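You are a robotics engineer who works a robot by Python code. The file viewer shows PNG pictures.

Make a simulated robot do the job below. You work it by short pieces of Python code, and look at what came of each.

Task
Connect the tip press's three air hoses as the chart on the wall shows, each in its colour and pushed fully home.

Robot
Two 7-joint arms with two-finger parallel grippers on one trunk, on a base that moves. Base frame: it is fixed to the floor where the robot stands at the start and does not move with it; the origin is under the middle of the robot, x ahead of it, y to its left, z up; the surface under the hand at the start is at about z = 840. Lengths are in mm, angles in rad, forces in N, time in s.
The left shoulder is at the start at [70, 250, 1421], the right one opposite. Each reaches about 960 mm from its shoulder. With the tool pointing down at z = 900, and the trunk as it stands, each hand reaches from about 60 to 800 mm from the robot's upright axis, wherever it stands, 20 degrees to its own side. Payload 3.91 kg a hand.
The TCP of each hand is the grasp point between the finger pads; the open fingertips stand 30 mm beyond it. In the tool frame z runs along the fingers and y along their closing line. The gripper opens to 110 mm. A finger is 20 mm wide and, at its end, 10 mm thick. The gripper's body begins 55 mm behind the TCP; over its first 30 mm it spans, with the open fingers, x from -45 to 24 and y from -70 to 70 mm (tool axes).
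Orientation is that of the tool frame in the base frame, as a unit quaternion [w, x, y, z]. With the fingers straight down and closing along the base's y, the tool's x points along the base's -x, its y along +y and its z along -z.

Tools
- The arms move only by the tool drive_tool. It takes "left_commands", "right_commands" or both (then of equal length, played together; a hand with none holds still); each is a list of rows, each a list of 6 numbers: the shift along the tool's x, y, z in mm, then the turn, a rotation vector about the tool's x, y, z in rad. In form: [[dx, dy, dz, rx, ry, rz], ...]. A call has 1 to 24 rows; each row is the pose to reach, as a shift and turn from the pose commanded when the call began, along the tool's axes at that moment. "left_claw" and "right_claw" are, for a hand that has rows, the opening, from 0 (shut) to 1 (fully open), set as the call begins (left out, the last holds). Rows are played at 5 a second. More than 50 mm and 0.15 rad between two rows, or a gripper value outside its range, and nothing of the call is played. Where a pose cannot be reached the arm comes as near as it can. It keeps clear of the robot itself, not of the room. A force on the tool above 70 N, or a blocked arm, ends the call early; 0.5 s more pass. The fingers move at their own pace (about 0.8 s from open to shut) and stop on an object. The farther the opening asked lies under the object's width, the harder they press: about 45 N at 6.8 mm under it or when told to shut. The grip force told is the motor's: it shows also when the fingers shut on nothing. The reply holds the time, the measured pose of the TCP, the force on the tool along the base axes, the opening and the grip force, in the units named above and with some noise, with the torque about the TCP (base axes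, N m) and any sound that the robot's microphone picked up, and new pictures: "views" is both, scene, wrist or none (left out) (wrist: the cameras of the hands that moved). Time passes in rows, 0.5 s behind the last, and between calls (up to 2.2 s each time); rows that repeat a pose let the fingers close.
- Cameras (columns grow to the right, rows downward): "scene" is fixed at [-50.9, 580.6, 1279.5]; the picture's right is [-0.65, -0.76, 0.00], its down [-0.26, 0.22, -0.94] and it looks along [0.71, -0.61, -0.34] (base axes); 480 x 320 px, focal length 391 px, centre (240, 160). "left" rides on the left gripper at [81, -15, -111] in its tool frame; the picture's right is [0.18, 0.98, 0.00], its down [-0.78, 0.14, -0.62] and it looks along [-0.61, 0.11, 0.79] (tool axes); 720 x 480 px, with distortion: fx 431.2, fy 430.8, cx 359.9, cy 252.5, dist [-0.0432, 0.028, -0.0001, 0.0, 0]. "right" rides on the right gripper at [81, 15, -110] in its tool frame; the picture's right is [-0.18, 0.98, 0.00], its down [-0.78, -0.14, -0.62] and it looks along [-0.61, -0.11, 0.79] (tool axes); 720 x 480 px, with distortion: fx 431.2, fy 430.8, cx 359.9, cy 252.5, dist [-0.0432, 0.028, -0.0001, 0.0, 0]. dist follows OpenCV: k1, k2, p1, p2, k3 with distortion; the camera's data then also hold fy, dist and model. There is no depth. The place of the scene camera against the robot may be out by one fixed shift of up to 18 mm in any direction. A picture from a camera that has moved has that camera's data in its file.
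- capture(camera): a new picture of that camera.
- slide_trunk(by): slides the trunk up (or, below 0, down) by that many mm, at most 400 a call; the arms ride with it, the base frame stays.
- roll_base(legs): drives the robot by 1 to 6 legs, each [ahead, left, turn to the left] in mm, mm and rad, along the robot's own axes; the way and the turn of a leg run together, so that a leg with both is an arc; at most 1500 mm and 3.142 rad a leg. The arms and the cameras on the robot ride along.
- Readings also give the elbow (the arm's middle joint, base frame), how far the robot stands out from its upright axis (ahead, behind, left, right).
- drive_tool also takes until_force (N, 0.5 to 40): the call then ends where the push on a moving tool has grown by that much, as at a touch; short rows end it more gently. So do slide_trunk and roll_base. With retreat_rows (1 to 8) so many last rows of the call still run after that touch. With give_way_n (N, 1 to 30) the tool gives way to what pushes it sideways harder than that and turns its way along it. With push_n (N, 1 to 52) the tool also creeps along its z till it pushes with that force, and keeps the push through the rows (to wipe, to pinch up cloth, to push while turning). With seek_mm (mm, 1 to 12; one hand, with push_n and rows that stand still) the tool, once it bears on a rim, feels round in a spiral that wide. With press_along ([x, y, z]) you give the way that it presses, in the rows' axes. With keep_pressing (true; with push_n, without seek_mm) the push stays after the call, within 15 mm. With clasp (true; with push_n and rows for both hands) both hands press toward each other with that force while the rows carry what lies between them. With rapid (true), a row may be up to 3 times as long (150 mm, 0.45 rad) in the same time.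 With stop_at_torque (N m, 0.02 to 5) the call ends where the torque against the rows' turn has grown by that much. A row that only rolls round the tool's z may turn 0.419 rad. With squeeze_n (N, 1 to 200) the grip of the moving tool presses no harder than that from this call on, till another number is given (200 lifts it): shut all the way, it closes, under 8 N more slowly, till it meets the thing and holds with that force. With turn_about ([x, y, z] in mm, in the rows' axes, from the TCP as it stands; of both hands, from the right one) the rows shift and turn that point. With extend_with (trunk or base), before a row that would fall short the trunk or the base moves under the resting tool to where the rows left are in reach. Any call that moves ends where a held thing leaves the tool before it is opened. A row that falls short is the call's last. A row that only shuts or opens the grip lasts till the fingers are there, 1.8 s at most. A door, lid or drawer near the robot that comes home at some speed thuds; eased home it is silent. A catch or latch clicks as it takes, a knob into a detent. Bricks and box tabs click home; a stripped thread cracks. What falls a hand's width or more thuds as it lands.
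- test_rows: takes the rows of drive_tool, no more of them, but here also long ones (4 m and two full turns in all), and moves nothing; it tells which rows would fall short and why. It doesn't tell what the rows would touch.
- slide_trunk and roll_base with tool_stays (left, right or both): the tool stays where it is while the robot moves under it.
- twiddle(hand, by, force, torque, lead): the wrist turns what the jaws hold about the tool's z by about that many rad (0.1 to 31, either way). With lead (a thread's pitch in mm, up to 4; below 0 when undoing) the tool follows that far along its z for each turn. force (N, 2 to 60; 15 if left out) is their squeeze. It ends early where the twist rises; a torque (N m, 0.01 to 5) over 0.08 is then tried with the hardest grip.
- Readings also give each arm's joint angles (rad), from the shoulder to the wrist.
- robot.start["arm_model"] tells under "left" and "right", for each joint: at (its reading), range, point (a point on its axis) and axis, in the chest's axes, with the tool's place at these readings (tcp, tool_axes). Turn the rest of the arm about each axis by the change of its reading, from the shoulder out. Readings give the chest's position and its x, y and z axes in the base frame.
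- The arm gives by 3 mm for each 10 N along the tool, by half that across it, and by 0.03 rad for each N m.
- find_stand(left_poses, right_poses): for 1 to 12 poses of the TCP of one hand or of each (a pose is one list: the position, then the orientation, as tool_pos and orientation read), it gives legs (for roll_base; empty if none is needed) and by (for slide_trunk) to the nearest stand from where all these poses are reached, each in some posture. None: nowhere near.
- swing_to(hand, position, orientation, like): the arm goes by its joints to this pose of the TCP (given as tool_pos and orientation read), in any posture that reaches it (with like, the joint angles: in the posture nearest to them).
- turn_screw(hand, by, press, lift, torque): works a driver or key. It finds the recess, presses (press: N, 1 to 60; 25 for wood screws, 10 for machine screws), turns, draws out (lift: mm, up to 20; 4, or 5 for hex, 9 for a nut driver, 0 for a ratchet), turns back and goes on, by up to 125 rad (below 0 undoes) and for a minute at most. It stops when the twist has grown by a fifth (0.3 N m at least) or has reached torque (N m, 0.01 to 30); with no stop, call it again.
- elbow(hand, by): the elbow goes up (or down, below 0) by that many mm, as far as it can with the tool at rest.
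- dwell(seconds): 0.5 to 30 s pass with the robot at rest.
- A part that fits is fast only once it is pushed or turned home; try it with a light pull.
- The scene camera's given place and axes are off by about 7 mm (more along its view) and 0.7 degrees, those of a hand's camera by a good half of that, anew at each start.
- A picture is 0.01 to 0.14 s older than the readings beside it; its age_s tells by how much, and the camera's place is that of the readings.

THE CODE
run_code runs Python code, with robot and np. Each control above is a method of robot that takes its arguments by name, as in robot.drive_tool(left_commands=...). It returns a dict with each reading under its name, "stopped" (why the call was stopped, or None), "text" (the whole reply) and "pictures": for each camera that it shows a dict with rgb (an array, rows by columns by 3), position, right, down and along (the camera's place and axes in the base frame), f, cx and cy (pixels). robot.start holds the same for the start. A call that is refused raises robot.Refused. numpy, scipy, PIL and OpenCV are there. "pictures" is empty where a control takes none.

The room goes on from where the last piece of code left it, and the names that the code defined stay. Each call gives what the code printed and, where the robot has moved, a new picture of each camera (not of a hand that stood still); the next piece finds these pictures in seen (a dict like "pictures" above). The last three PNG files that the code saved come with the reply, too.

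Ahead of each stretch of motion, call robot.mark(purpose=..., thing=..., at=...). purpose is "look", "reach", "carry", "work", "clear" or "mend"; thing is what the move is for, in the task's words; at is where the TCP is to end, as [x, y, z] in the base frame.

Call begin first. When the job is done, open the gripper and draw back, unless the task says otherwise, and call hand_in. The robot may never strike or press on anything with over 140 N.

Request:
begin()

```text
The code runs in /workdir/runs/start0.
time_s: 0.0
left_tool_pos: [612.4, 369.7, 1185.9]
left_orientation: [-0.001, -0.001, 1.0, -0.001]
left_ft_force: [-1.6, -0.8, -0.2]
left_moment: [-0.01, 0.0, 0.0]
left_width: 109.9
left_grip_force: 0.1
left_joint angles: [1.302, 0.99, -1.306, 1.655, 1.426, -1.62, 0.644]
left_elbow: [296.6, 574.7, 1361.4]
right_tool_pos: [416.7, -80.4, 1136.6]
right_orientation: [0.0, 0.002, 1.0, -0.001]
right_ft_force: [0.4, -0.5, -0.8]
right_moment: [0.01, 0.01, 0.02]
right_width: 110.0
right_grip_force: 0.1
right_joint angles: [2.068, 0.262, -2.389, 2.183, 1.648, -0.764, 1.686]
right_elbow: [421.2, -339.3, 1594.8]
trunk travel left (down, up): [-856.0, 84.0]
robot x, y, heading: [2.0, 1.4, 0.002]
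stands out: [666.0, 290.0, 654.0, 417.0]
chest position: [5.5, 1.3, 1421.5]
chest axes: [[1.0, 0.0, -0.0039], [0.0, 1.0, -0.0012], [0.0039, 0.0012, 1.0]]
at 0 s; pictures: scene, right, left
```

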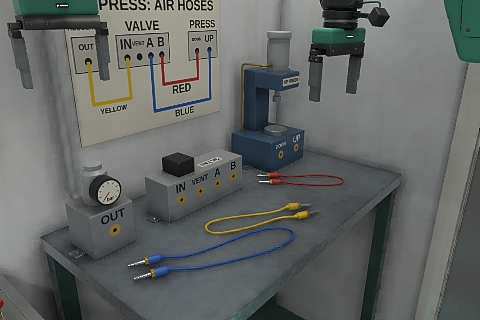

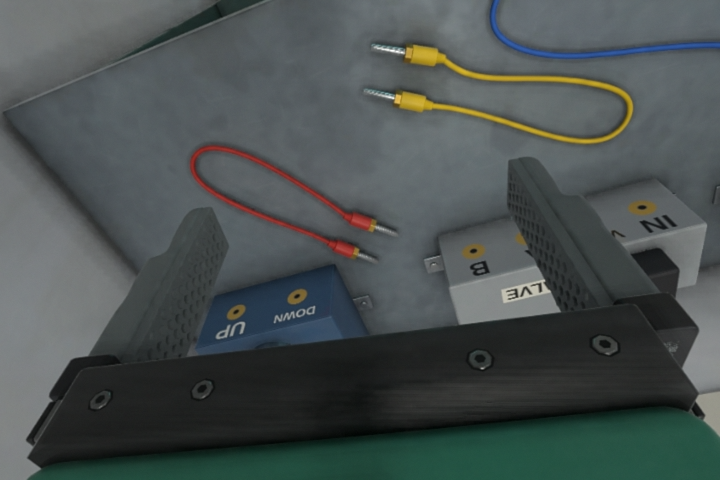

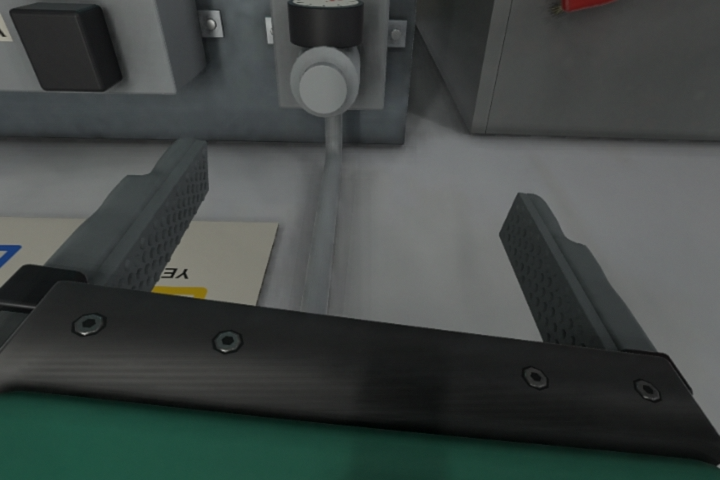

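```python
import numpy as np, cv2, json
from PIL import Image
S=robot.start
print(S.keys())
for k,p in S['pictures'].items():
    print(k,{a:(b if a!='rgb' else b.shape) for a,b in p.items()})
print(S['arm_model'])
def save(name,img,box=None,s=1):
    if box is not None:
        x0,y0,x1,y1=box; img=img[y0:y1,x0:x1]
    if s!=1: img=cv2.resize(img,None,fx=s,fy=s,interpolation=cv2.INTER_CUBIC)
    Image.fromarray(img).save(name)
sc=S['pictures']['scene']['rgb']
save('a.png',sc,None,3)
save('b.png',sc,(60,0,240,150),6)
save('c.png',S['pictures']['right']['rgb'],None,2)
```

```text
dict_keys(['stopped', 'text', 'time_s', 'left_tool_pos', 'left_orientation', 'left_ft_force', 'left_moment', 'left_width', 'left_grip_force', 'left_joint angles', 'left_elbow', 'right_tool_pos', 'right_orientation', 'right_ft_force', 'right_moment', 'right_width', 'right_grip_force', 'right_joint angles', 'right_elbow', 'trunk travel left (down, up)', 'robot x, y, heading', 'stands out', 'chest position', 'chest axes', 'pictures', 'arm_model'])
scene {'position': array([ -50.9,  580.6, 1279.5]), 'right': array([-0.6537, -0.7567,  0.    ]), 'down': array([-0.258 ,  0.2229, -0.9401]), 'along': array([ 0.7114, -0.6145, -0.3409]), 'f': 390.9, 'cx': 240.0, 'cy': 160.0, 'age_s': 0.042, 'rgb': (320, 480, 3)}
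right {'position': array([ 335.9,  -67. , 1247.8]), 'right': array([1.802e-01, 9.836e-01, 2.000e-04]), 'down': array([ 0.7755, -0.1422,  0.6152]), 'along': array([ 0.6052, -0.1106, -0.7884]), 'f': 431.2, 'cx': 359.9, 'cy': 252.5, 'fy': 430.8, 'dist': array([-0.0432,  0.028 , -0.0001,  0.    ,  0.    ]), 'model': 'radial', 'age_s': 0.045, 'rgb': (480, 720, 3)}
left {'position': array([ 530.9,  356. , 1297.1]), 'right': array([-1.810e-01,  9.835e-01, -3.000e-04]), 'down': array([0.7756, 0.143 , 0.6149]), 'along': array([ 0.6047,  0.1111, -0.7886]), 'f': 431.2, 'cx': 359.9, 'cy': 252.5, 'fy': 430.8, 'dist': array([-0.0432,  0.028 , -0.0001,  0.    ,  0.    ]), 'model': 'radial', 'age_s': 0.029, 'rgb': (480, 720, 3)}
{'left': {'at': [1.30202, 0.98925, -1.30551, 1.65527, 1.42628, -1.61949, 0.64368], 'range': [[-1.15192, 2.96706], [-0.40143, 2.56563], [-2.56563, 2.56563], [0.03491, 2.51327], [-2.86234, 2.86234], [-2.00713, 2.00713], [-3.00197, 3.00197]], 'point': [[64.5, 172.7, 0.8], [64.5, 248.3, 0.9], [128.1, 348.6, -16.3], [293.5, 572.1, -55.4], [400.1, 517.0, -51.9], [601.2, 366.3, -38.5], [601.5, 366.4, -93.5]], 'axis': [[0.0, -1.0, -0.0012], [0.2618, -0.0011, 0.9651], [-0.5301, -0.8358, 0.1428], [-0.0411, -0.1429, -0.9889], [-0.7992, 0.5987, -0.0533], [-0.5993, -0.8005, -0.005], [-0.0066, -0.0013, 1.0]], 'slides': [False, False, False, False, False, False, False], 'tcp': [602.4, 366.6, -228.5], 'tool_axes': [[-1.0, -0.001, -0.0066], [-0.001, 1.0, 0.0013], [0.0066, 0.0013, -1.0]]}, 'right': {'at': [2.06909, 0.2611, -2.38953, 2.18306, 1.64707, -0.76428, 1.68581], 'range': [[-1.15192, 2.96706], [-0.40143, 2.56563], [-2.56563, 2.56563], [0.03491, 2.51327], [-2.86234, 2.86234], [-2.00713, 2.00713], [-3.00197, 3.00197]], 'point': [[64.5, -176.1, 0.4], [64.5, -251.7, 0.3], [166.1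, -282.7, 56.1], [413.4, -341.9, 175.1], [424.4, -256.9, 91.0], [406.1, -83.5, -90.4], [406.6, -83.3, -145.4]], 'axis': [[0.0, -1.0, -0.0012], [0.4813, 0.001, -0.8766], [0.8469, -0.2586, 0.4647], [-0.1636, 0.7047, 0.6904], [-0.0727, 0.6893, -0.7208], [0.9934, 0.114, 0.0088], [0.0086, 0.0024, -1.0]], 'slides': [False, False, False, False, False, False, False], 'tcp': [407.8, -83.0, -280.4], 'tool_axes': [[-1.0, 0.0009, -0.0086], [0.0009, 1.0, 0.0024], [0.0086, 0.0024, -1.0]]}}
at 0 s; pictures: a.png, b.png, c.png
```

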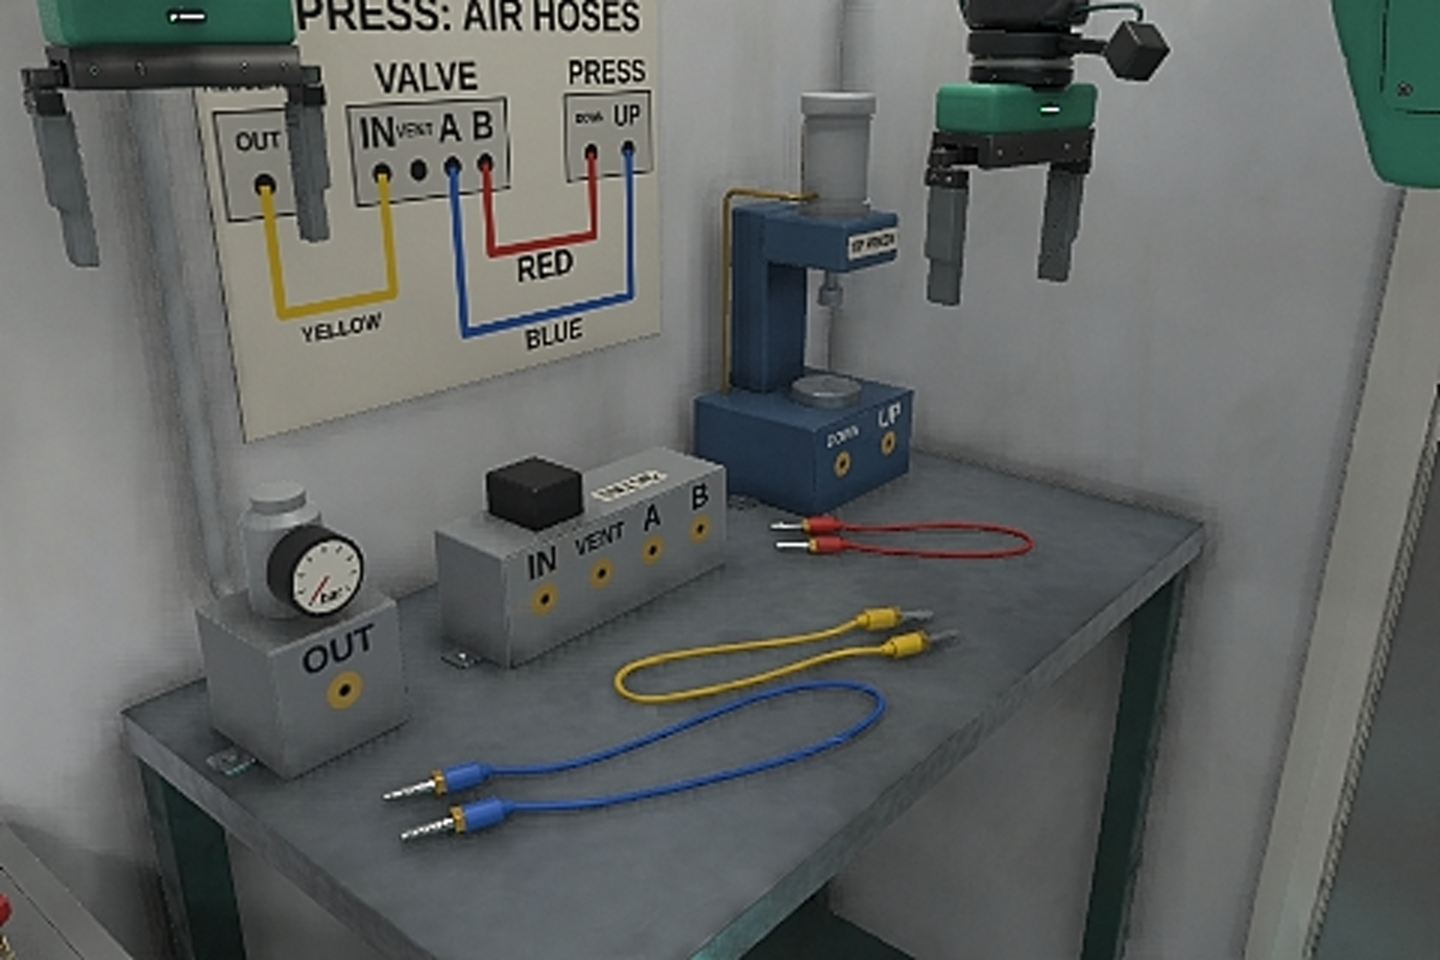

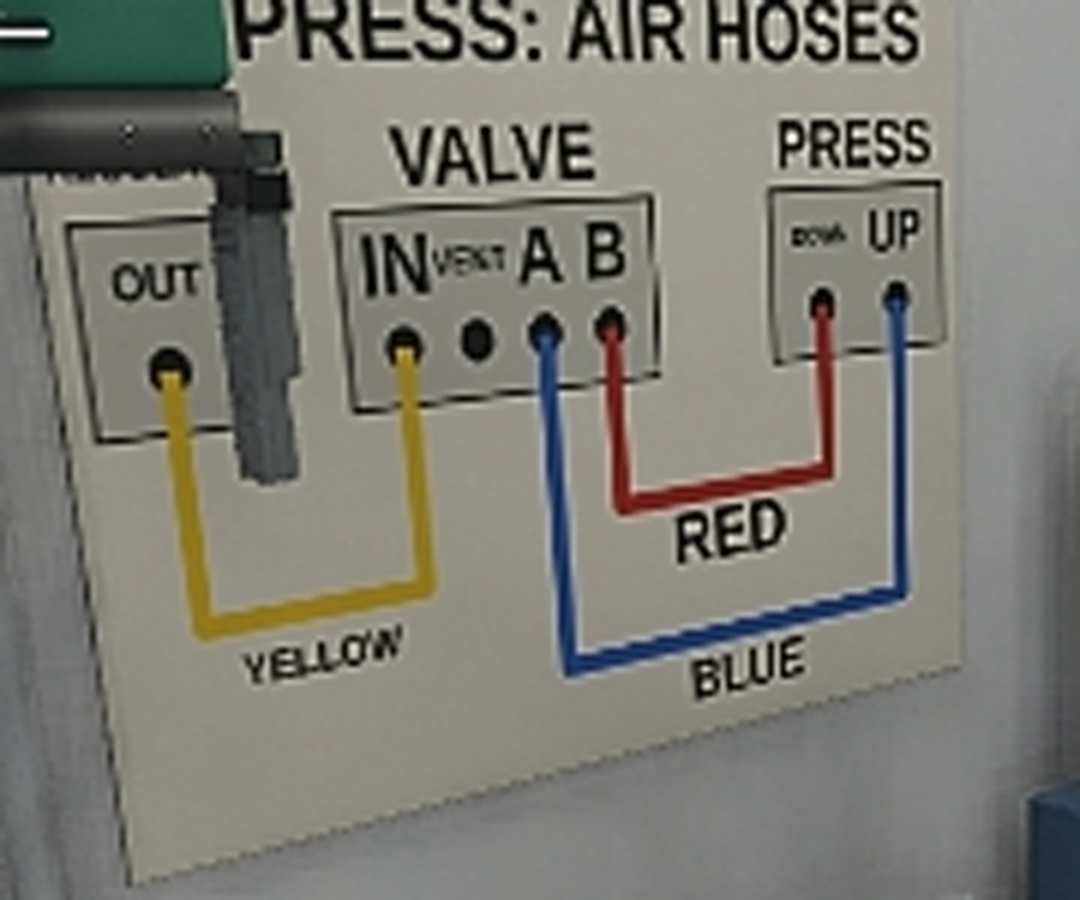

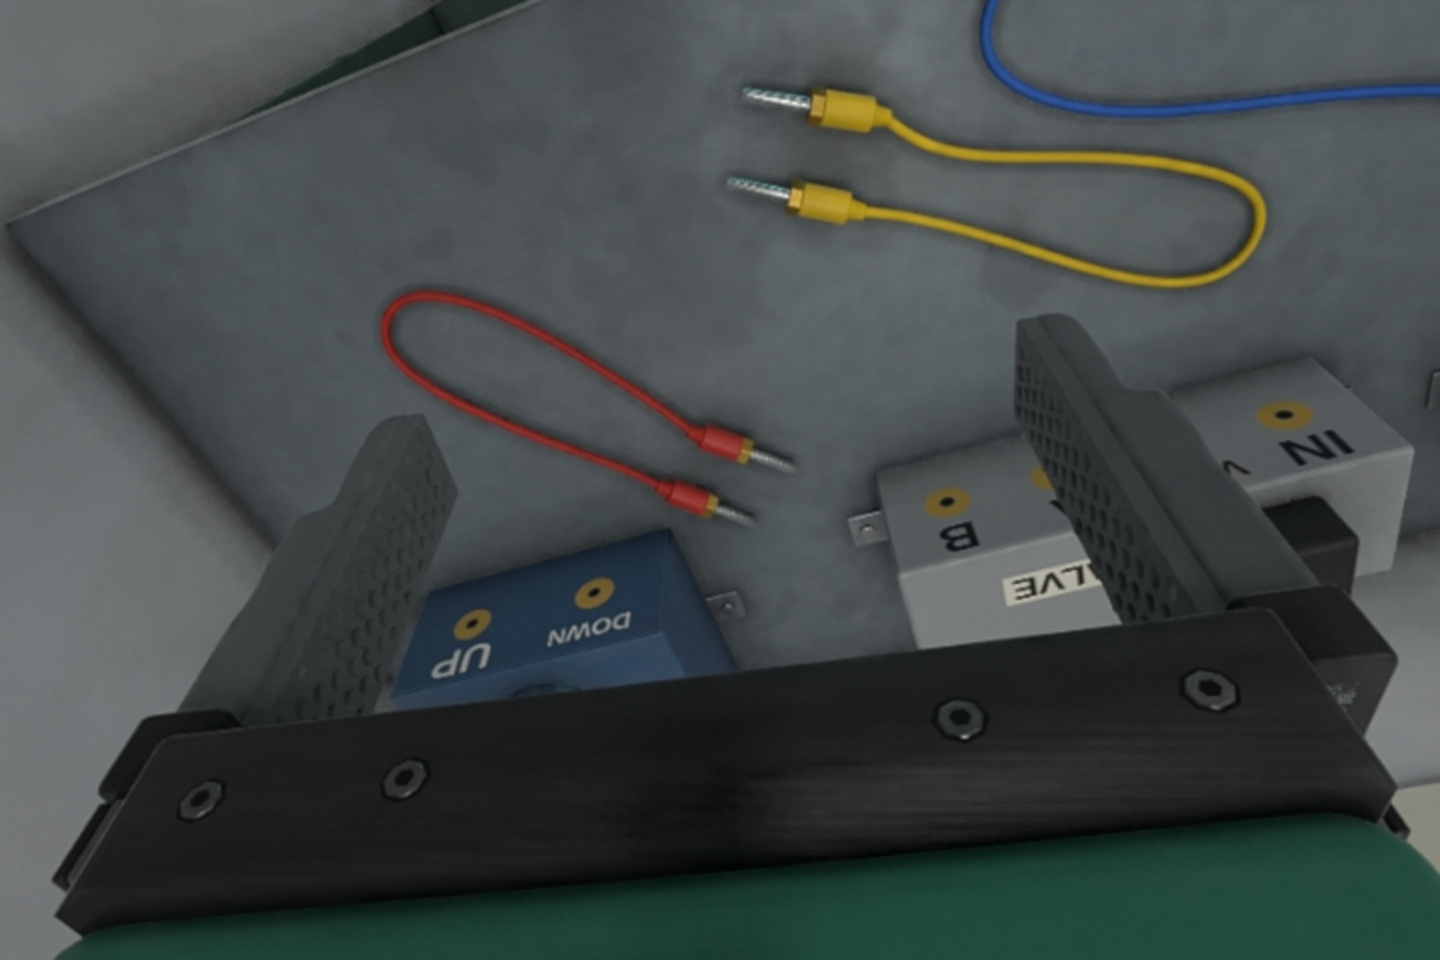

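```python
from scipy.spatial.transform import Rotation as Rot
np.set_printoptions(precision=1,suppress=True,linewidth=160)
def ray(p,u,v):
    f=p['f']; fy=p.get('fy',f)
    if 'dist' in p:
        K=np.array([[f,0,p['cx']],[0,fy,p['cy']],[0,0,1]])
        x,y=cv2.undistortPoints(np.array([[[u,v]]],float),K,np.array(p['dist'],float))[0,0]
    else: x,y=(u-p['cx'])/f,(v-p['cy'])/fy
    d=np.array(p['along'])+x*np.array(p['right'])+y*np.array(p['down'])
    return np.array(p['position'],float),d/np.linalg.norm(d)
def proj(p,X):
    X=np.atleast_2d(X)-p['position']
    z=X@p['along']; x=X@p['right']/z; y=X@p['down']/z
    if 'dist' in p:
        k1,k2,p1,p2,k3=p['dist']; r2=x*x+y*y; s=1+k1*r2+k2*r2*r2
        x,y=x*s+2*p1*x*y,y*s+p1*(r2+2*y*y)
    return np.c_[p['cx']+p['f']*x,p['cy']+p.get('fy',p['f'])*y].squeeze()
def onz(p,u,v,z):
    o,d=ray(p,u,v); return o+d*(z-o[2])/d[2]
def onx(p,u,v,x):
    o,d=ray(p,u,v); return o+d*(x-o[0])/d[0]
def tri(obs):
    A=np.zeros((3,3));b=np.zeros(3);R=[]
    for p,u,v in obs:
        o,d=ray(p,u,v); M=np.eye(3)-np.outer(d,d); A+=M;b+=M@o;R.append((o,M))
    X=np.linalg.solve(A,b)
    return X,np.array([np.linalg.norm(M@(X-o)) for o,M in R])
P0=S['pictures']
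sc,rc,lc=P0['scene'],P0['right'],P0['left']
pairs={'IN':((544,599),(1284,414)),'B':((700,528),(947,501)),'DOWN':((842,463),(594,593)),'UP':((888,442),(472,624)),
'ytip1':((958,634),(743,93)),'ytip2':((934,613),(727,183)),'ybody1':((908,645),(848,111)),'ybody2':((881,618),(827,204)),
'rtip1':((776,545),(797,467)),'rtip2':((771,525),(757,521)),'rbody1':((828,545),(722,443)),'rbody2':((823,524),(688,498)),
'corner':((1203,523),(6,226)),'valveTL':((510,556),(1413,448)),'valveTR':((726,465),(899,573)),'valveBL':((511,668),(1311,358)),'pressBL':((818,513),(668,529))}
for k,(a,b) in pairs.items():
    print(k,*tri([(sc,(a[0]+.5)/3-.5,(a[1]+.5)/3-.5),(rc,(b[0]+.5)/2-.5,(b[1]+.5)/2-.5)]))
for k,a in {'btip1':(384,797),'btip2':(402,836),'bb1':(463,777),'bb2':(485,813),'bloop':(884,705)}.items():
    print(k,onz(sc,a[0]/3,a[1]/3,849))
for k,a in {'tableBL':(122,712),'front':(720,940),'regBL':(292,779),'regBR':(409,720)}.items():
    print(k,onz(sc,a[0]/3,a[1]/3,840))
save('a.png',rc['rgb'],(340,20,480,130),8)
save('b.png',rc['rgb'],(300,190,520,290),6)
save('c.png',lc['rgb'],None,2)
```

```text
IN [610.1 169.1 900.2] [11.7 11.7]
B [629.8   3.7 906.3] [11.9 11.9]
DOWN [ 650.2 -187.   916.1] [11.6 11.6]
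UP [ 655.6 -257.   921.3] [11.3 11.3]
ytip1 [422.5 -69.5 872.2] [5.8 5.8]
ytip2 [456.7 -82.5 872.4] [5.4 5.4]
ybody1 [436.8 -28.5 871.2] [5.2 5.2]
ybody2 [473.4 -40.9 874.5] [6.2 6.2]
rtip1 [615.1 -69.6 876.9] [11.4 11.4]
rtip2 [648.9 -96.2 877.3] [12.3 12.3]
rbody1 [ 590.9 -107.   876.1] [9.4 9.4]
rbody2 [ 620.9 -131.2  879.8] [9.6 9.6]
corner [ 409.7 -396.2  881.2] [0.9 0.9]
valveTL [604.  199.5 945.2] [10.7 10.7]
valveTR [633.3 -28.1 952.1] [12.8 12.8]
valveBL [606.9 202.2 858. ] [10.7 10.7]
pressBL [ 641.3 -146.5  879.8] [10.5 10.5]
btip1 [548.8 336.5 849. ]
btip2 [506.1 345.8 849. ]
bb1 [536. 289. 849.]
bb2 [493.8 297.6 849. ]
bloop [420.2  21.  849. ]
tableBL [778.  426.7 840. ]
front [327.  254.2 840. ]
regBL [618.4 367.5 840. ]
regBR [634.7 277.2 840. ]
at 0 s; pictures: a.png, b.png, c.png
```

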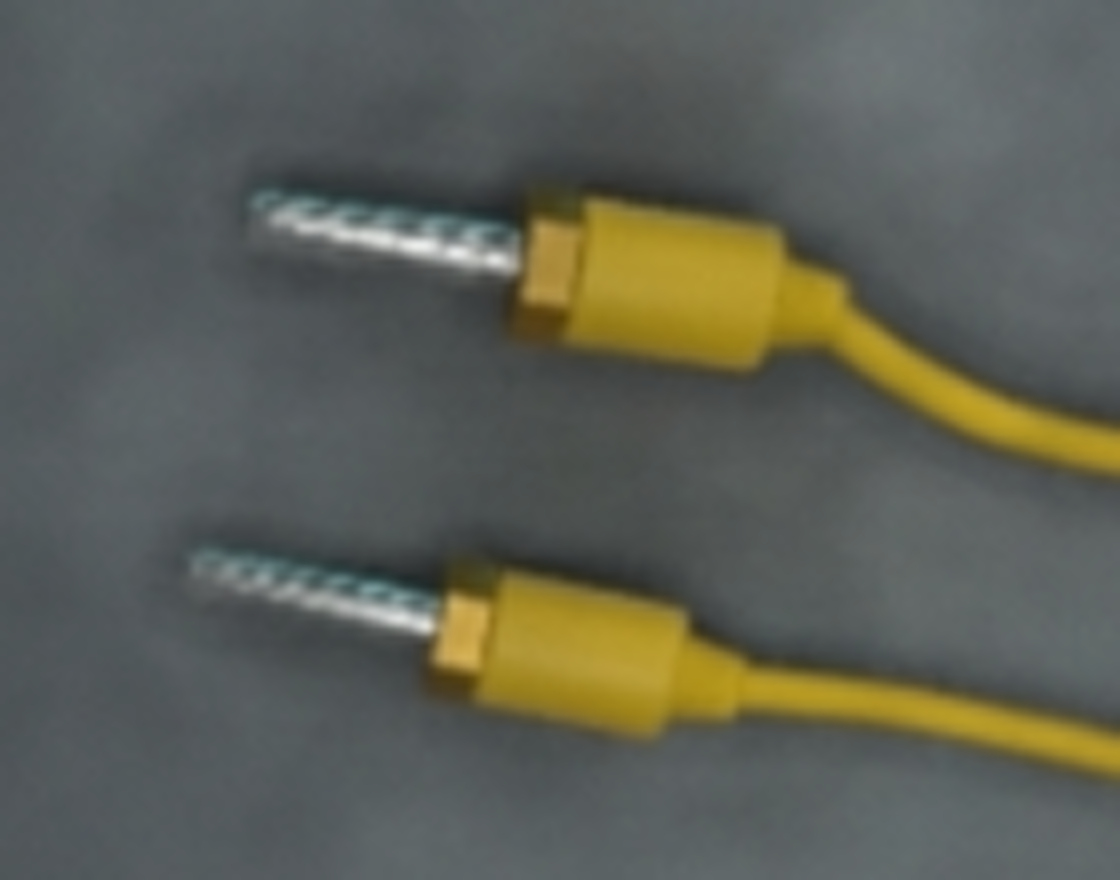

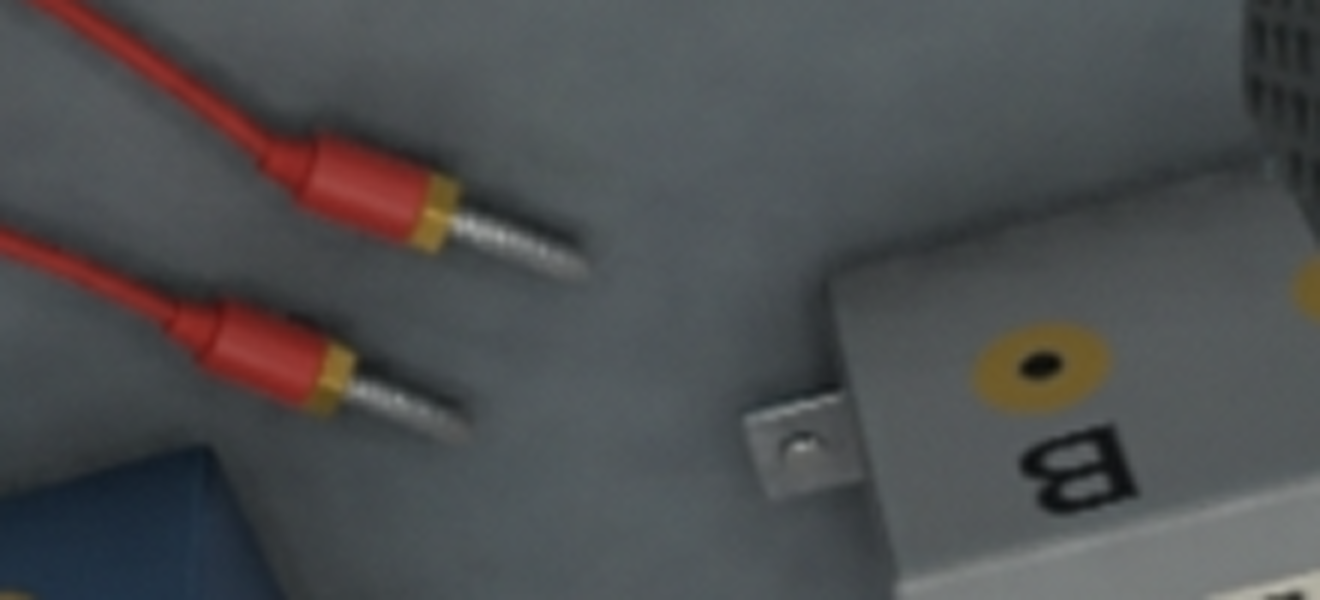

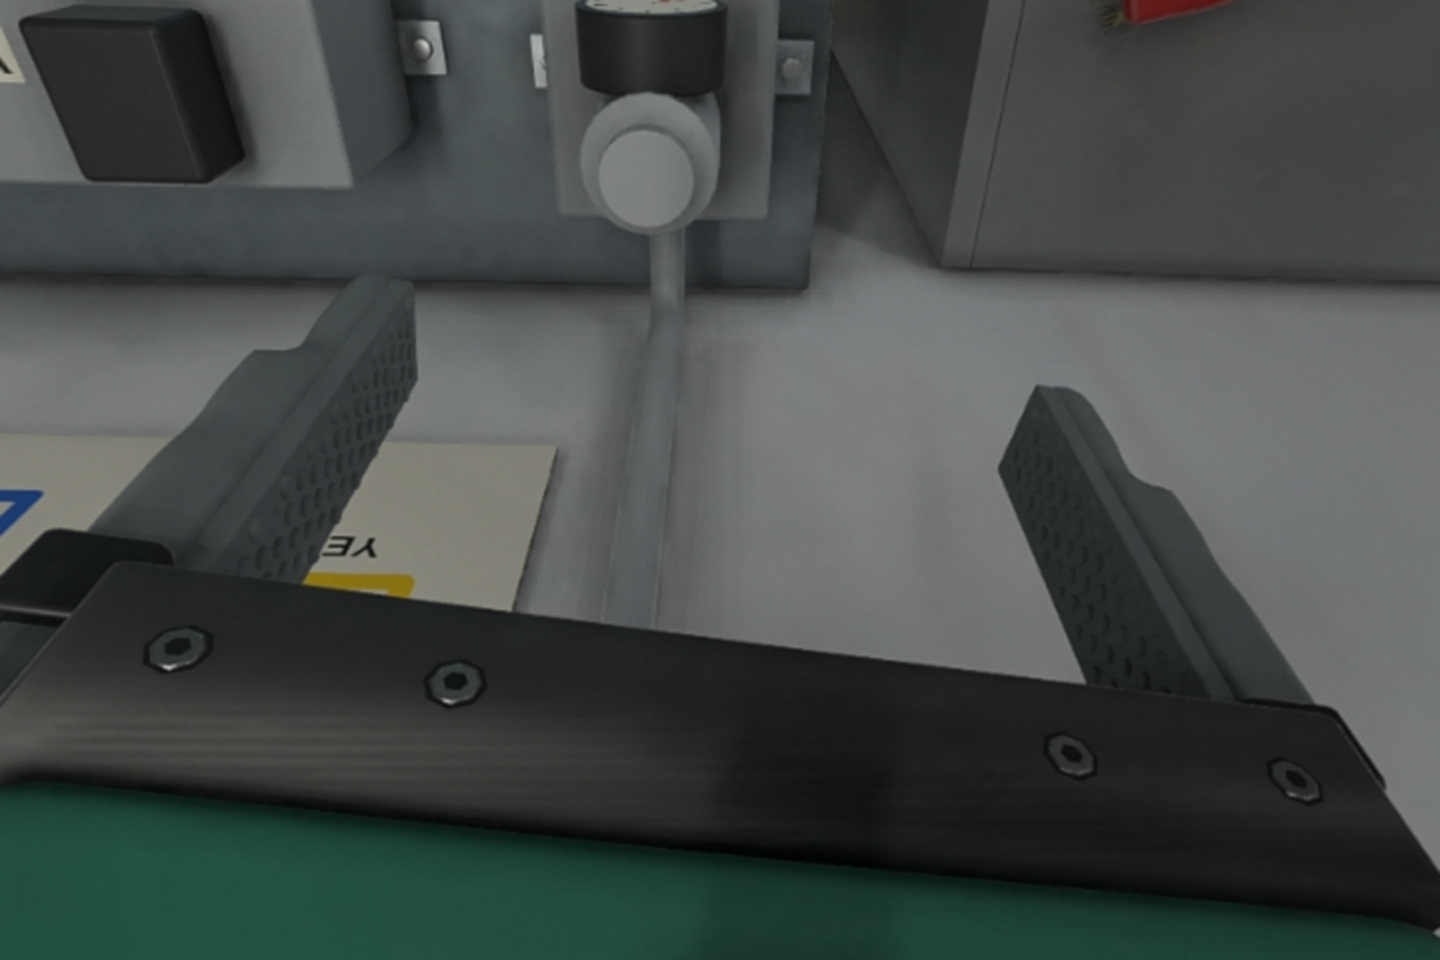

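```python
from scipy.optimize import least_squares
def h2(b): return ((b[0]+.5)/2-.5,(b[1]+.5)/2-.5)
def h3(b): return ((b[0]+.5)/3-.5,(b[1]+.5)/3-.5)
for k,z in [('ytip1',849),('ytip2',849),('ybody1',849),('ybody2',849),('rtip1',849),('rtip2',849),('rbody1',849),('rbody2',849),('corner',840),('valveBL',840),('pressBL',840)]:
    print(k,onz(rc,*h2(pairs[k][1]),z),onz(sc,*h3(pairs[k][0]),z))
for k,b in {'valveBR':(876,466),'pressBR':(429,590),'tablefront':(540,0),'tableright':(280,562),'screwValveR':(866,529),'screwPressL':(727,604)}.items():
    print(k,onz(rc,*h2(b),840))
for k,b in {'tableBL':(808,289),'tableback':(0,274),'tableleft':(832,0),'screwValveL':(421,48),'screwRegL':(791,68),'valveBackL':(412,137)}.items():
    print(k,onz(lc,*h2(b),840))
def adj(p,x):
    q=dict(p); R=Rot.from_rotvec(x[3:6]).as_matrix()
    q['position']=p['position']+x[:3]
    for a in('right','down','along'): q[a]=R@p[a]
    return q
lp={'tableBL':((122,712),(808,289)),'screwValveL':((462,657),(421,48)),'screwRegL':((229,759),(791,68)),'valveTopBackL':((436,529),(353,188)),'regTopBackL':((197,603),(767,216)),'chartBL':((246,441),(556,446)),'knob':((278,491),(646,178))}
def res(x):
    s=adj(sc,x[:6]); r=adj(rc,x[6:12]); l=adj(lc,x[12:18]); out=[]
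    for k,(a,b) in pairs.items():
        X,e=tri([(s,*h3(a)),(r,*h2(b))]); out+=list((proj(s,X)-h3(a))/.6)+list((proj(r,X)-h2(b))/.8)
        if k in('corner','valveBL','pressBL'): out.append((X[2]-x[18])/1.5)
        if 'body' in k: out.append((X[2]-x[18]-9)/1.5)
    for k,(a,b) in lp.items():
        X,e=tri([(s,*h3(a)),(l,*h2(b))]); out+=list((proj(s,X)-h3(a))/.6)+list((proj(l,X)-h2(b))/.8)
        if k=='tableBL': out.append((X[2]-x[18])/1.5)
        if 'screw' in k: out.append((X[2]-x[18]-4)/2)
    out+=list(x[:3]/12)+list(x[3:6]/.012)+list(x[6:9]/3)+list(x[9:12]/.006)+list(x[12:15]/3)+list(x[15:18]/.006)+[(x[18]-840)/10]
    return np.array(out)
x0=np.zeros(19);x0[18]=840
sol=least_squares(res,x0,loss='soft_l1',x_scale=[1,1,1,.002,.002,.002]*3+[1]); x=sol.x
print(np.round(x,4).tolist(),sol.cost)
scA=adj(sc,x[:6]); rA=adj(rc,x[6:12]); lA=adj(lc,x[12:18])
for k,(a,b) in pairs.items(): print(k,*tri([(scA,*h3(a)),(rA,*h2(b))]))
for k,(a,b) in lp.items(): print(k,*tri([(scA,*h3(a)),(lA,*h2(b))]))
```

```text
ytip1 [422.4 -72.8 849. ] [ 455.8 -105.1  849. ]
ytip2 [459.  -86.3 849. ] [ 492.3 -119.9  849. ]
ybody1 [437.8 -29.1 849. ] [469.6 -61.  849. ]
ybody2 [476.7 -42.5 849. ] [514.6 -80.1 849. ]
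rtip1 [622.6 -75.2 849. ] [ 680.9 -119.5  849. ]
rtip2 [ 657.5 -103.6  849. ] [ 720.3 -150.   849. ]
rbody1 [ 598.9 -114.1  849. ] [ 649.  -156.3  849. ]
rbody2 [ 633.2 -140.5  849. ] [ 688.9 -190.3  849. ]
corner [ 417.2 -433.9  840. ] [ 457.7 -496.   840. ]
valveBL [607.3 205.4 840. ] [654.1 183.5 840. ]
pressBL [ 661.1 -159.   840. ] [ 728.8 -223.9  840. ]
valveBR [636.6 -30.2 840. ]
pressBR [ 683.6 -323.9  840. ]
tablefront [ 373.5 -149.8  840. ]
tableright [ 643.3 -409.   840. ]
screwValveR [683.1 -39.6 840. ]
screwPressL [ 730.8 -134.7  840. ]
tableBL [720.2 441.  840. ]
tableback [792.2  -8.8 840. ]
tableleft [578.6 417.5 840. ]
screwValveL [633.5 228.7 840. ]
screwRegL [610.5 405.4 840. ]
valveBackL [676.  223.3 840. ]
[5.4874, -3.163, -2.4946, 0.0076, 0.0305, -0.001, -1.9117, -0.0144, 1.2983, -0.0002, -0.0015, 0.0085, 1.4428, 0.2062, -1.2609, -0.0045, -0.0002, -0.0022, 841.388] 18.9332868405474
IN [607.6 173.9 883.8] [0.6 0.6]
B [634.1   4.7 883.9] [0.5 0.5]
DOWN [ 667.8 -200.1  883.4] [0.2 0.2]
UP [ 680.4 -280.   883.4] [0.2 0.2]
ytip1 [422.2 -71.9 848.4] [0.7 0.7]
ytip2 [458.3 -85.8 847.1] [0.6 0.6]
ybody1 [435.8 -28.5 849.1] [0.7 0.7]
ybody2 [474.3 -41.7 851.1] [0.7 0.7]
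rtip1 [622.5 -72.6 850.1] [0.7 0.7]
rtip2 [ 658.9 -100.8  848.9] [0.8 0.8]
rbody1 [ 599.5 -112.5  847.5] [0.5 0.5]
rbody2 [ 632.  -138.5  849.8] [1.1 1.1]
corner [ 419.2 -433.3  841.3] [0.2 0.2]
valveTL [600.5 204.6 930.7] [0.3 0.3]
valveTR [639.6 -28.3 929.7] [1.1 1.1]
valveBL [603.3 207.3 841.8] [0.2 0.2]
pressBL [ 654.3 -155.1  848.7] [0.7 0.7]
tableBL [720.2 437.  841.1] [1.3 1.3]
screwValveL [633.6 228.8 845.2] [0.5 0.5]
screwRegL [610.7 402.8 847.3] [0.4 0.4]
valveTopBackL [673.7 222.1 930.3] [0.5 0.5]
regTopBackL [652.5 396.  936.2] [0.3 0.3]
chartBL [ 739.4  324.2 1002.3] [0.3 0.3]
knob [ 623.7  346.9 1007.5] [0.3 0.3]
at 0 s; pictures: none, as the robot has not moved
```

```python
TH=np.radians(8.9)
def mkB(th): return np.array([[np.cos(th),np.sin(th),0],[-np.sin(th),np.cos(th),0],[0,0,1]])
Bm=mkB(TH)
def toB(X): return np.asarray(X)@Bm.T
def frB(U): return np.asarray(U)@Bm
def onu(p,a,b,u):
    o,d=ray(p,a,b); o2,d2=toB(o),toB(d); return o2+d2*(u-o2[0])/d2[0]
def onv(p,a,b,v):
    o,d=ray(p,a,b); o2,d2=toB(o),toB(d); return o2+d2*(v-o2[1])/d2[1]
for k,a in {'regBL':(292,779),'regBR':(409,720),'pressBL':(818,513),'pressBR':(908,472),'pressbackL':(697,480),'tablecorner':(1203,523)}.items(): print(k,toB(onz(scA,*h3(a),841)))
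for k,a in {'OUT':(344,690),'IN':(544,599),'VENT':(601,573),'A':(652,550),'B':(700,528),'DOWN':(842,463),'UP':(888,442),'regTL':(281,648),'regTR':(396,599),'pressTL':(818,425),'pressTR':(913,390),'gauge':(331,576),'headBL':(846,273),'headBR':(897,261),'headTL':(846,222),'headTR':(897,212)}.items(): print(k,onu(scA,*h3(a),627))
print('chart',toB([739.4,324.2,1002.3]),'tableBL',toB([720.2,437,841]),'knob',toB([623.7,346.9,1007.5]))
print('wallcorner',onu(scA,*h3((840,40)),781),onu(scA,*h3((832,350)),781))
for v in (-315,-320): print('head',onv(scA,*h3((846,273)),v),onv(scA,*h3((846,222)),v),onv(scA,*h3((768,262)),v))
print('cyl',onv(scA,*h3((838,97)),-342))
print('solenoid',toB(onz(scA,*h3((536,530)),930)),toB(onz(scA,*h3((582,512)),930)),toB(onz(scA,*h3((488,510)),930)))
print('doorframe',onv(scA,*h3((1400,190)),-500),onv(scA,*h3((1247,950)),-500))
def topmap(p,z,s=1.6,u0=320,u1=800,v0=-520,v1=340):
    vs=np.arange(v1,v0,-1/s); us=np.arange(u1,u0,-1/s)
    V,U=np.meshgrid(vs,us); X=frB(np.c_[U.ravel(),V.ravel(),np.full(U.size,z)])
    q=proj(p,X).astype(np.float32); q[((X-p['position'])@p['along'])<20]=-1
    im=cv2.remap(p['rgb'],q[:,0].reshape(U.shape),q[:,1].reshape(U.shape),cv2.INTER_CUBIC)
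    for u in range(int(np.ceil(u0/100))*100,u1,100):
        y=int((u1-u)*s); cv2.line(im,(0,y),(im.shape[1],y),(255,255,255),1); cv2.putText(im,str(u),(2,y-3),0,.5,(255,255,0))
    for v in range(int(np.ceil(v0/100))*100,v1,100):
        xx=int((v1-v)*s); cv2.line(im,(xx,0),(xx,im.shape[0]),(255,255,255),1); cv2.putText(im,str(v),(xx+2,14),0,.5,(255,255,0))
    return im
save('a.png',topmap(scA,846)); save('b.png',topmap(rA,846))
r=robot.test_rows(right_commands=[[0,0,100,0,0,0]]); print(r)
```

```text
regBL [627.1 285.1 841. ]
regBR [627.6 199.2 841. ]
pressBL [ 631.7 -268.8  841. ]
pressBR [ 626.  -420.3  841. ]
pressbackL [ 773.2 -255.7  841. ]
tablecorner [ 347.5 -493.5  841. ]
OUT [627.  243.7 884.8]
IN [627.   78.5 884.7]
VENT [627.   21.2 884.7]
A [627.  -35.  884.5]
B [627.  -92.7 884.6]
DOWN [ 627.  -298.   884.8]
UP [ 627.  -378.4  884.9]
regTL [627.  280.4 930.2]
regTR [627.  200.5 931.6]
pressTL [ 627.  -255.3  933.7]
pressTR [ 627.  -419.4  929.9]
gauge [627.  243.2 963.4]
headBL [ 627.  -287.5 1068.1]
headBR [ 627.  -371.7 1067.2]
headTL [ 627.  -283.3 1113.4]
headTR [ 627.  -365.8 1113.2]
chart [ 780.7  205.9 1002.3] tableBL [779.1 320.3 841. ] knob [ 669.9  246.2 1007.5]
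wallcorner [ 781.  -482.5 1258. ] [ 781.  -496.2  927.8]
head [ 645.5 -315.  1061.5] [ 648.5 -315.  1107.3] [ 736.2 -315.  1059.2]
head [ 648.9 -320.  1060.3] [ 651.9 -320.  1106.4] [ 740.1 -320.  1058. ]
cyl [ 682.6 -342.  1212.2]
solenoid [645.5  67.2 930. ] [645.1  21.9 930. ] [700.2  66.6 930. ]
doorframe [ 246.2 -500.  1157.5] [ 231.9 -500.   394.4]
{'stopped': None, 'text': 'every row is in reach', 'every row is in reach': '', 'pictures': {}}
at 0 s; pictures: scene, a.png, b.png
```

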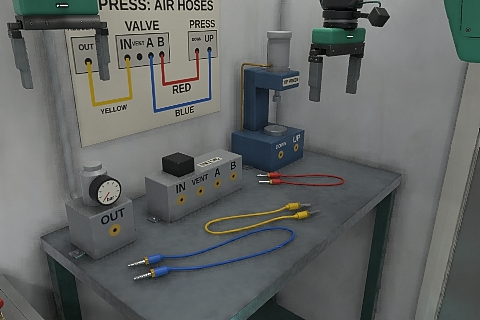

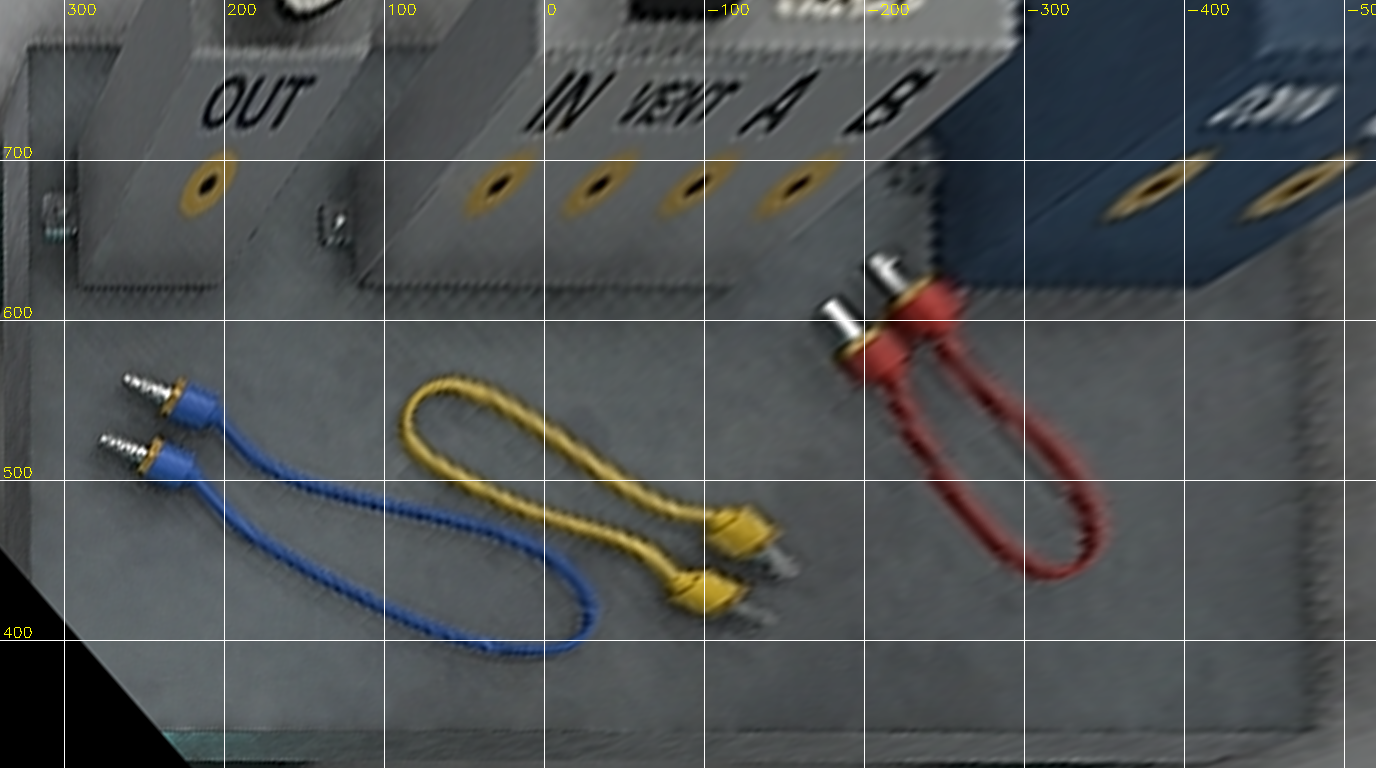

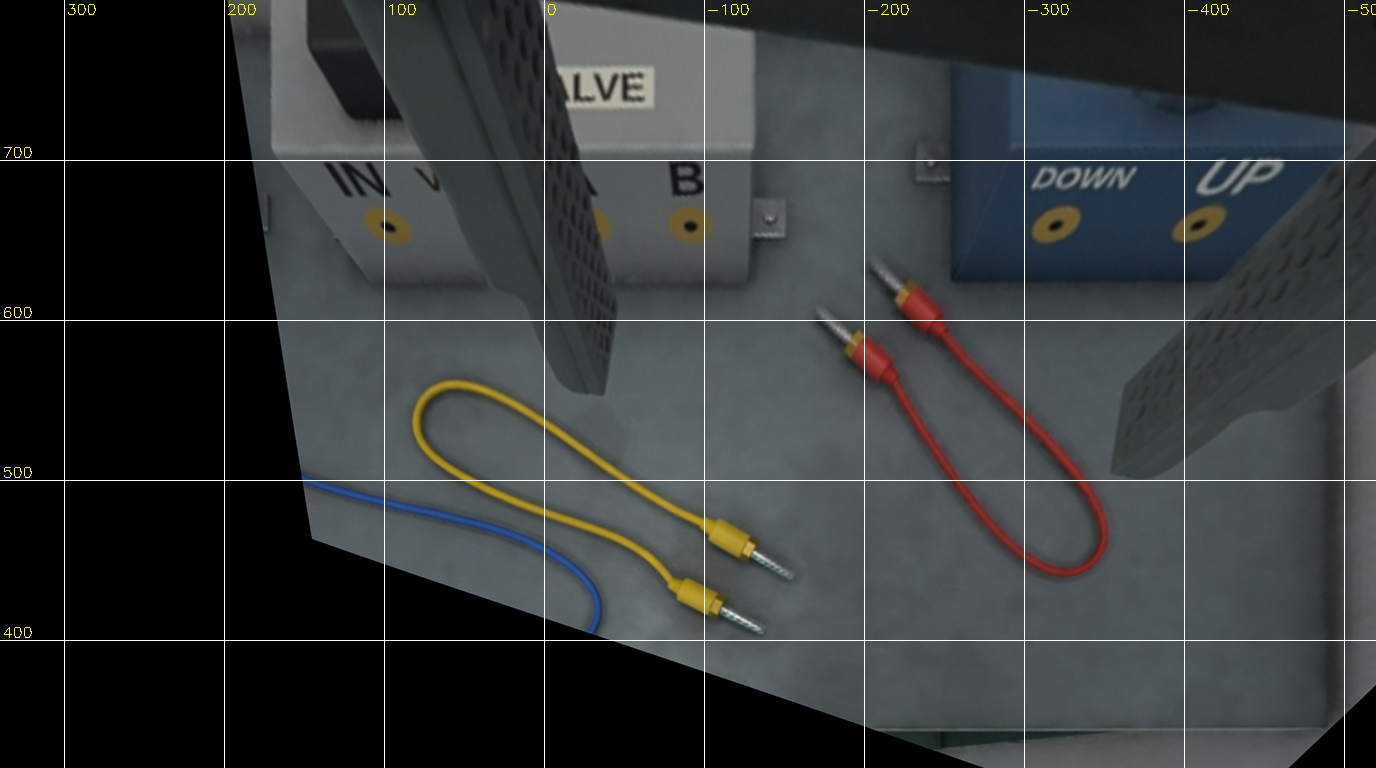

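```python
AM=S['arm_model']
def fk(hand,q,st=S):
    m=AM[hand]; R=np.eye(3); t=np.zeros(3); pts=[]
    for i in range(7):
        p=np.array(m['point'][i]); a=np.array(m['axis'][i]); a=a/np.linalg.norm(a)
        pts.append(R@p+t)
        Ri=Rot.from_rotvec(a*(q[i]-m['at'][i])).as_matrix()
        t=t+R@(p-Ri@p); R=R@Ri
    C=np.array(st['chest axes']).T; c=np.array(st['chest position'])
    tcp=C@(R@np.array(m['tcp'])+t)+c
    return tcp,C@R@np.array(m['tool_axes']).T,np.array(pts)@C.T+c
def q2R(q): return Rot.from_quat([q[1],q[2],q[3],q[0]]).as_matrix()
def R2q(R):
    x,y,z,w=Rot.from_matrix(R).as_quat(); return [w,x,y,z]
def toolR(head,lean):
    # head: heading of the plug in the base frame (deg); lean: fingers tilted forward along it (deg); camera on the hose side
    h,l=np.radians([head,lean]); d=np.array([np.cos(h),np.sin(h),0]); up=np.array([0,0,1.])
    z=d*np.sin(l)-up*np.cos(l); xx=-d*np.cos(l)-up*np.sin(l)
    return np.c_[xx,np.cross(z,xx),z]
def ik(hand,pos,R,q0,st=S,w=None,fix=None):
    lo,hi=np.array(AM[hand]['range']).T
    def f(q):
        t,Rq,pts=fk(hand,q,st)
        o=[t-pos,300*Rot.from_matrix(Rq@R.T).as_rotvec(),0.3*(q-q0)]
        if fix is not None: o.append(fix(q,pts))
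        return np.concatenate(o)
    s=least_squares(f,np.clip(q0,lo+1e-3,hi-1e-3),bounds=(lo,hi)); 
    return s.x,np.linalg.norm(s.fun[:6])
for h in('left','right'):
    t,R,pts=fk(h,S[h+'_joint angles']); print(h,t,S[h+'_tool_pos'],pts[3],S[h+'_elbow'])
LEAN=22
def tcp_for(c,head,lean=LEAN,back=24): return np.array(c)-toolR(head,lean)[:,2]*back
keys={'red1':(frB([576,-205,850]),58),'red2':(frB([609,-235,850]),56),'B':(frB([609,-93,884.5]),8.9),'DOWN':(frB([609,-299,884.5]),8.9),'UP':(frB([609,-379,884.5]),8.9),'A':(frB([609,-35,884.5]),8.9),'blue':(frB([546,218,850]),80)}
q0=np.array(S['right_joint angles'])
np.set_printoptions(precision=2)
for k,(c,hd) in keys.items():
    p=tcp_for(c,hd); R=toolR(hd,LEAN)
    q=q0.copy(); p0,R0,_=fk('right',q0)
    for s in np.linspace(0,1,12)[1:]:
        q,e=ik('right',p0+(p-p0)*s,Rot.from_rotvec(Rot.from_matrix(R@R0.T).as_rotvec()*s).as_matrix()@R0,q)
    pts=fk('right',q)[2]
    print(k,'err',round(e,1),q,'elbow',toB(pts[3]),'wrist',toB(pts[5]))
    out=[]
    for j3 in np.arange(-2.5,0.6,.4):
        qq,e=ik('right',p,R,q,fix=lambda q,pts:[100*(q[2]-j3)]); q=qq
        out.append((round(qq[2],1),round(e),toB(fk('right',qq)[2][3]).round().tolist()))
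    print('   ',out)
```

```text
left [ 606.8  368.3 1190. ] [612.4, 369.7, 1185.9] [ 298.5  573.5 1364.3] [296.6, 574.7, 1361.4]
right [ 411.9  -81.9 1139.4] [416.7, -80.4, 1136.6] [ 419.7 -340.7 1595. ] [421.2, -339.3, 1594.8]
red1 err 0.0 [ 1.46  0.27 -2.57  1.38  1.45 -0.17  0.31] elbow [ 395.18 -412.95 1363.31] wrist [ 523.41 -265.65 1048.38]
    [(np.float64(-2.5), 0, [388.0, -425.0, 1354.0]), (np.float64(-2.1), 0, [341.0, -476.0, 1293.0]), (np.float64(-1.7), 0, [292.0, -492.0, 1229.0]), (np.float64(-1.3), 0, [245.0, -480.0, 1166.0]), (np.float64(-0.9), 0, [201.0, -438.0, 1107.0]), (np.float64(-0.5), 0, [165.0, -360.0, 1059.0]), (np.float64(-0.1), 0, [153.0, -250.0, 1041.0]), (np.float64(0.3), 0, [175.0, -142.0, 1067.0])]
red2 err 0.0 [ 1.37  0.38 -2.36  1.27  1.69 -0.31 -0.08] elbow [ 371.96 -447.21 1332.14] wrist [ 554.32 -293.75 1048.39]
    [(np.float64(-2.5), 0, [387.0, -427.0, 1351.0]), (np.float64(-2.1), 0, [344.0, -473.0, 1295.0]), (np.float64(-1.7), 0, [300.0, -488.0, 1235.0]), (np.float64(-1.3), 0, [259.0, -477.0, 1176.0]), (np.float64(-0.9), 0, [221.0, -439.0, 1120.0]), (np.float64(-0.5), 0, [192.0, -370.0, 1073.0]), (np.float64(-0.1), 0, [184.0, -273.0, 1052.0]), (np.float64(0.3), 0, [204.0, -176.0, 1070.0])]
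B err 0.0 [ 1.51 -0.06 -2.54  1.36  1.09 -0.58  1.76] elbow [ 427.99 -286.54 1382.44] wrist [ 528.77  -93.05 1082.9 ]
    [(np.float64(-2.5), 0, [426.0, -296.0, 1375.0]), (np.float64(-2.1), 0, [396.0, -364.0, 1298.0]), (np.float64(-1.7), 0, [349.0, -388.0, 1217.0]), (np.float64(-1.3), 0, [293.0, -373.0, 1142.0]), (np.float64(-0.9), 0, [234.0, -318.0, 1082.0]), (np.float64(-0.5), 0, [183.0, -223.0, 1053.0]), (np.float64(-0.1), 1, [159.0, -118.0, 1070.0]), (np.float64(-0.1), 13, [163.0, -119.0, 1070.0])]
DOWN err 0.0 [ 1.54  0.35 -2.56  1.45  0.94 -0.43  1.56] elbow [ 384.75 -442.66 1392.66] wrist [ 528.76 -299.04 1082.9 ]
    [(np.float64(-2.5), 0, [377.0, -455.0, 1383.0]), (np.float64(-2.1), 0, [330.0, -504.0, 1319.0]), (np.float64(-1.7), 0, [284.0, -519.0, 1254.0]), (np.float64(-1.3), 0, [242.0, -507.0, 1190.0]), (np.float64(-0.9), 0, [202.0, -468.0, 1127.0]), (np.float64(-0.5), 0, [170.0, -392.0, 1071.0]), (np.float64(-0.1), 0, [161.0, -278.0, 1044.0]), (np.float64(0.3), 0, [185.0, -162.0, 1065.0])]
UP err 0.0 [ 1.53  0.49 -2.57  1.4   1.04 -0.35  1.33] elbow [ 356.29 -489.14 1391.84] wrist [ 528.75 -379.03 1082.89]
    [(np.float64(-2.5), 0, [348.0, -499.0, 1383.0]), (np.float64(-2.1), 0, [300.0, -539.0, 1327.0]), (np.float64(-1.7), 0, [258.0, -550.0, 1269.0]), (np.float64(-1.3), 0, [221.0, -541.0, 1212.0]), (np.float64(-0.9), 0, [188.0, -508.0, 1152.0]), (np.float64(-0.5), 0, [164.0, -445.0, 1093.0]), (np.float64(-0.1), 0, [161.0, -344.0, 1053.0]), (np.float64(0.3), 0, [190.0, -231.0, 1056.0])]
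A err 0.0 [ 1.49 -0.17 -2.53  1.28  1.18 -0.61  1.73] elbow [ 427.7  -240.86 1374.01] wrist [ 528.77  -35.05 1082.9 ]
    [(np.float64(-2.5), 0, [427.0, -247.0, 1369.0]), (np.float64(-2.1), 0, [405.0, -315.0, 1292.0]), (np.float64(-1.7), 0, [360.0, -340.0, 1210.0]), (np.float64(-1.3), 0, [303.0, -324.0, 1136.0]), (np.float64(-0.9), 0, [241.0, -268.0, 1081.0]), (np.float64(-0.5), 0, [187.0, -176.0, 1062.0]), (np.float64(-0.3), 5, [168.0, -117.0, 1073.0]), (np.float64(-0.2), 17, [169.0, -117.0, 1073.0])]
blue err 0.0 [ 1.06 -0.4  -2.08  0.72  1.52 -0.66 -0.17] elbow [ 364.41 -135.93 1237.69] wrist [ 519.94  142.09 1048.39]
    [(np.float64(-2.3), 18, [384.0, -141.0, 1274.0]), (np.float64(-2.1), 1, [366.0, -136.0, 1240.0]), (np.float64(-1.7), 0, [339.0, -148.0, 1192.0]), (np.float64(-1.3), 0, [300.0, -138.0, 1151.0]), (np.float64(-1.0), 7, [258.0, -120.0, 1123.0]), (np.float64(-0.8), 23, [230.0, -118.0, 1104.0]), (np.float64(-0.7), 36, [214.0, -117.0, 1095.0]), (np.float64(-0.6), 48, [203.0, -116.0, 1090.0])]
at 0 s; pictures: none, as the robot has not moved
```

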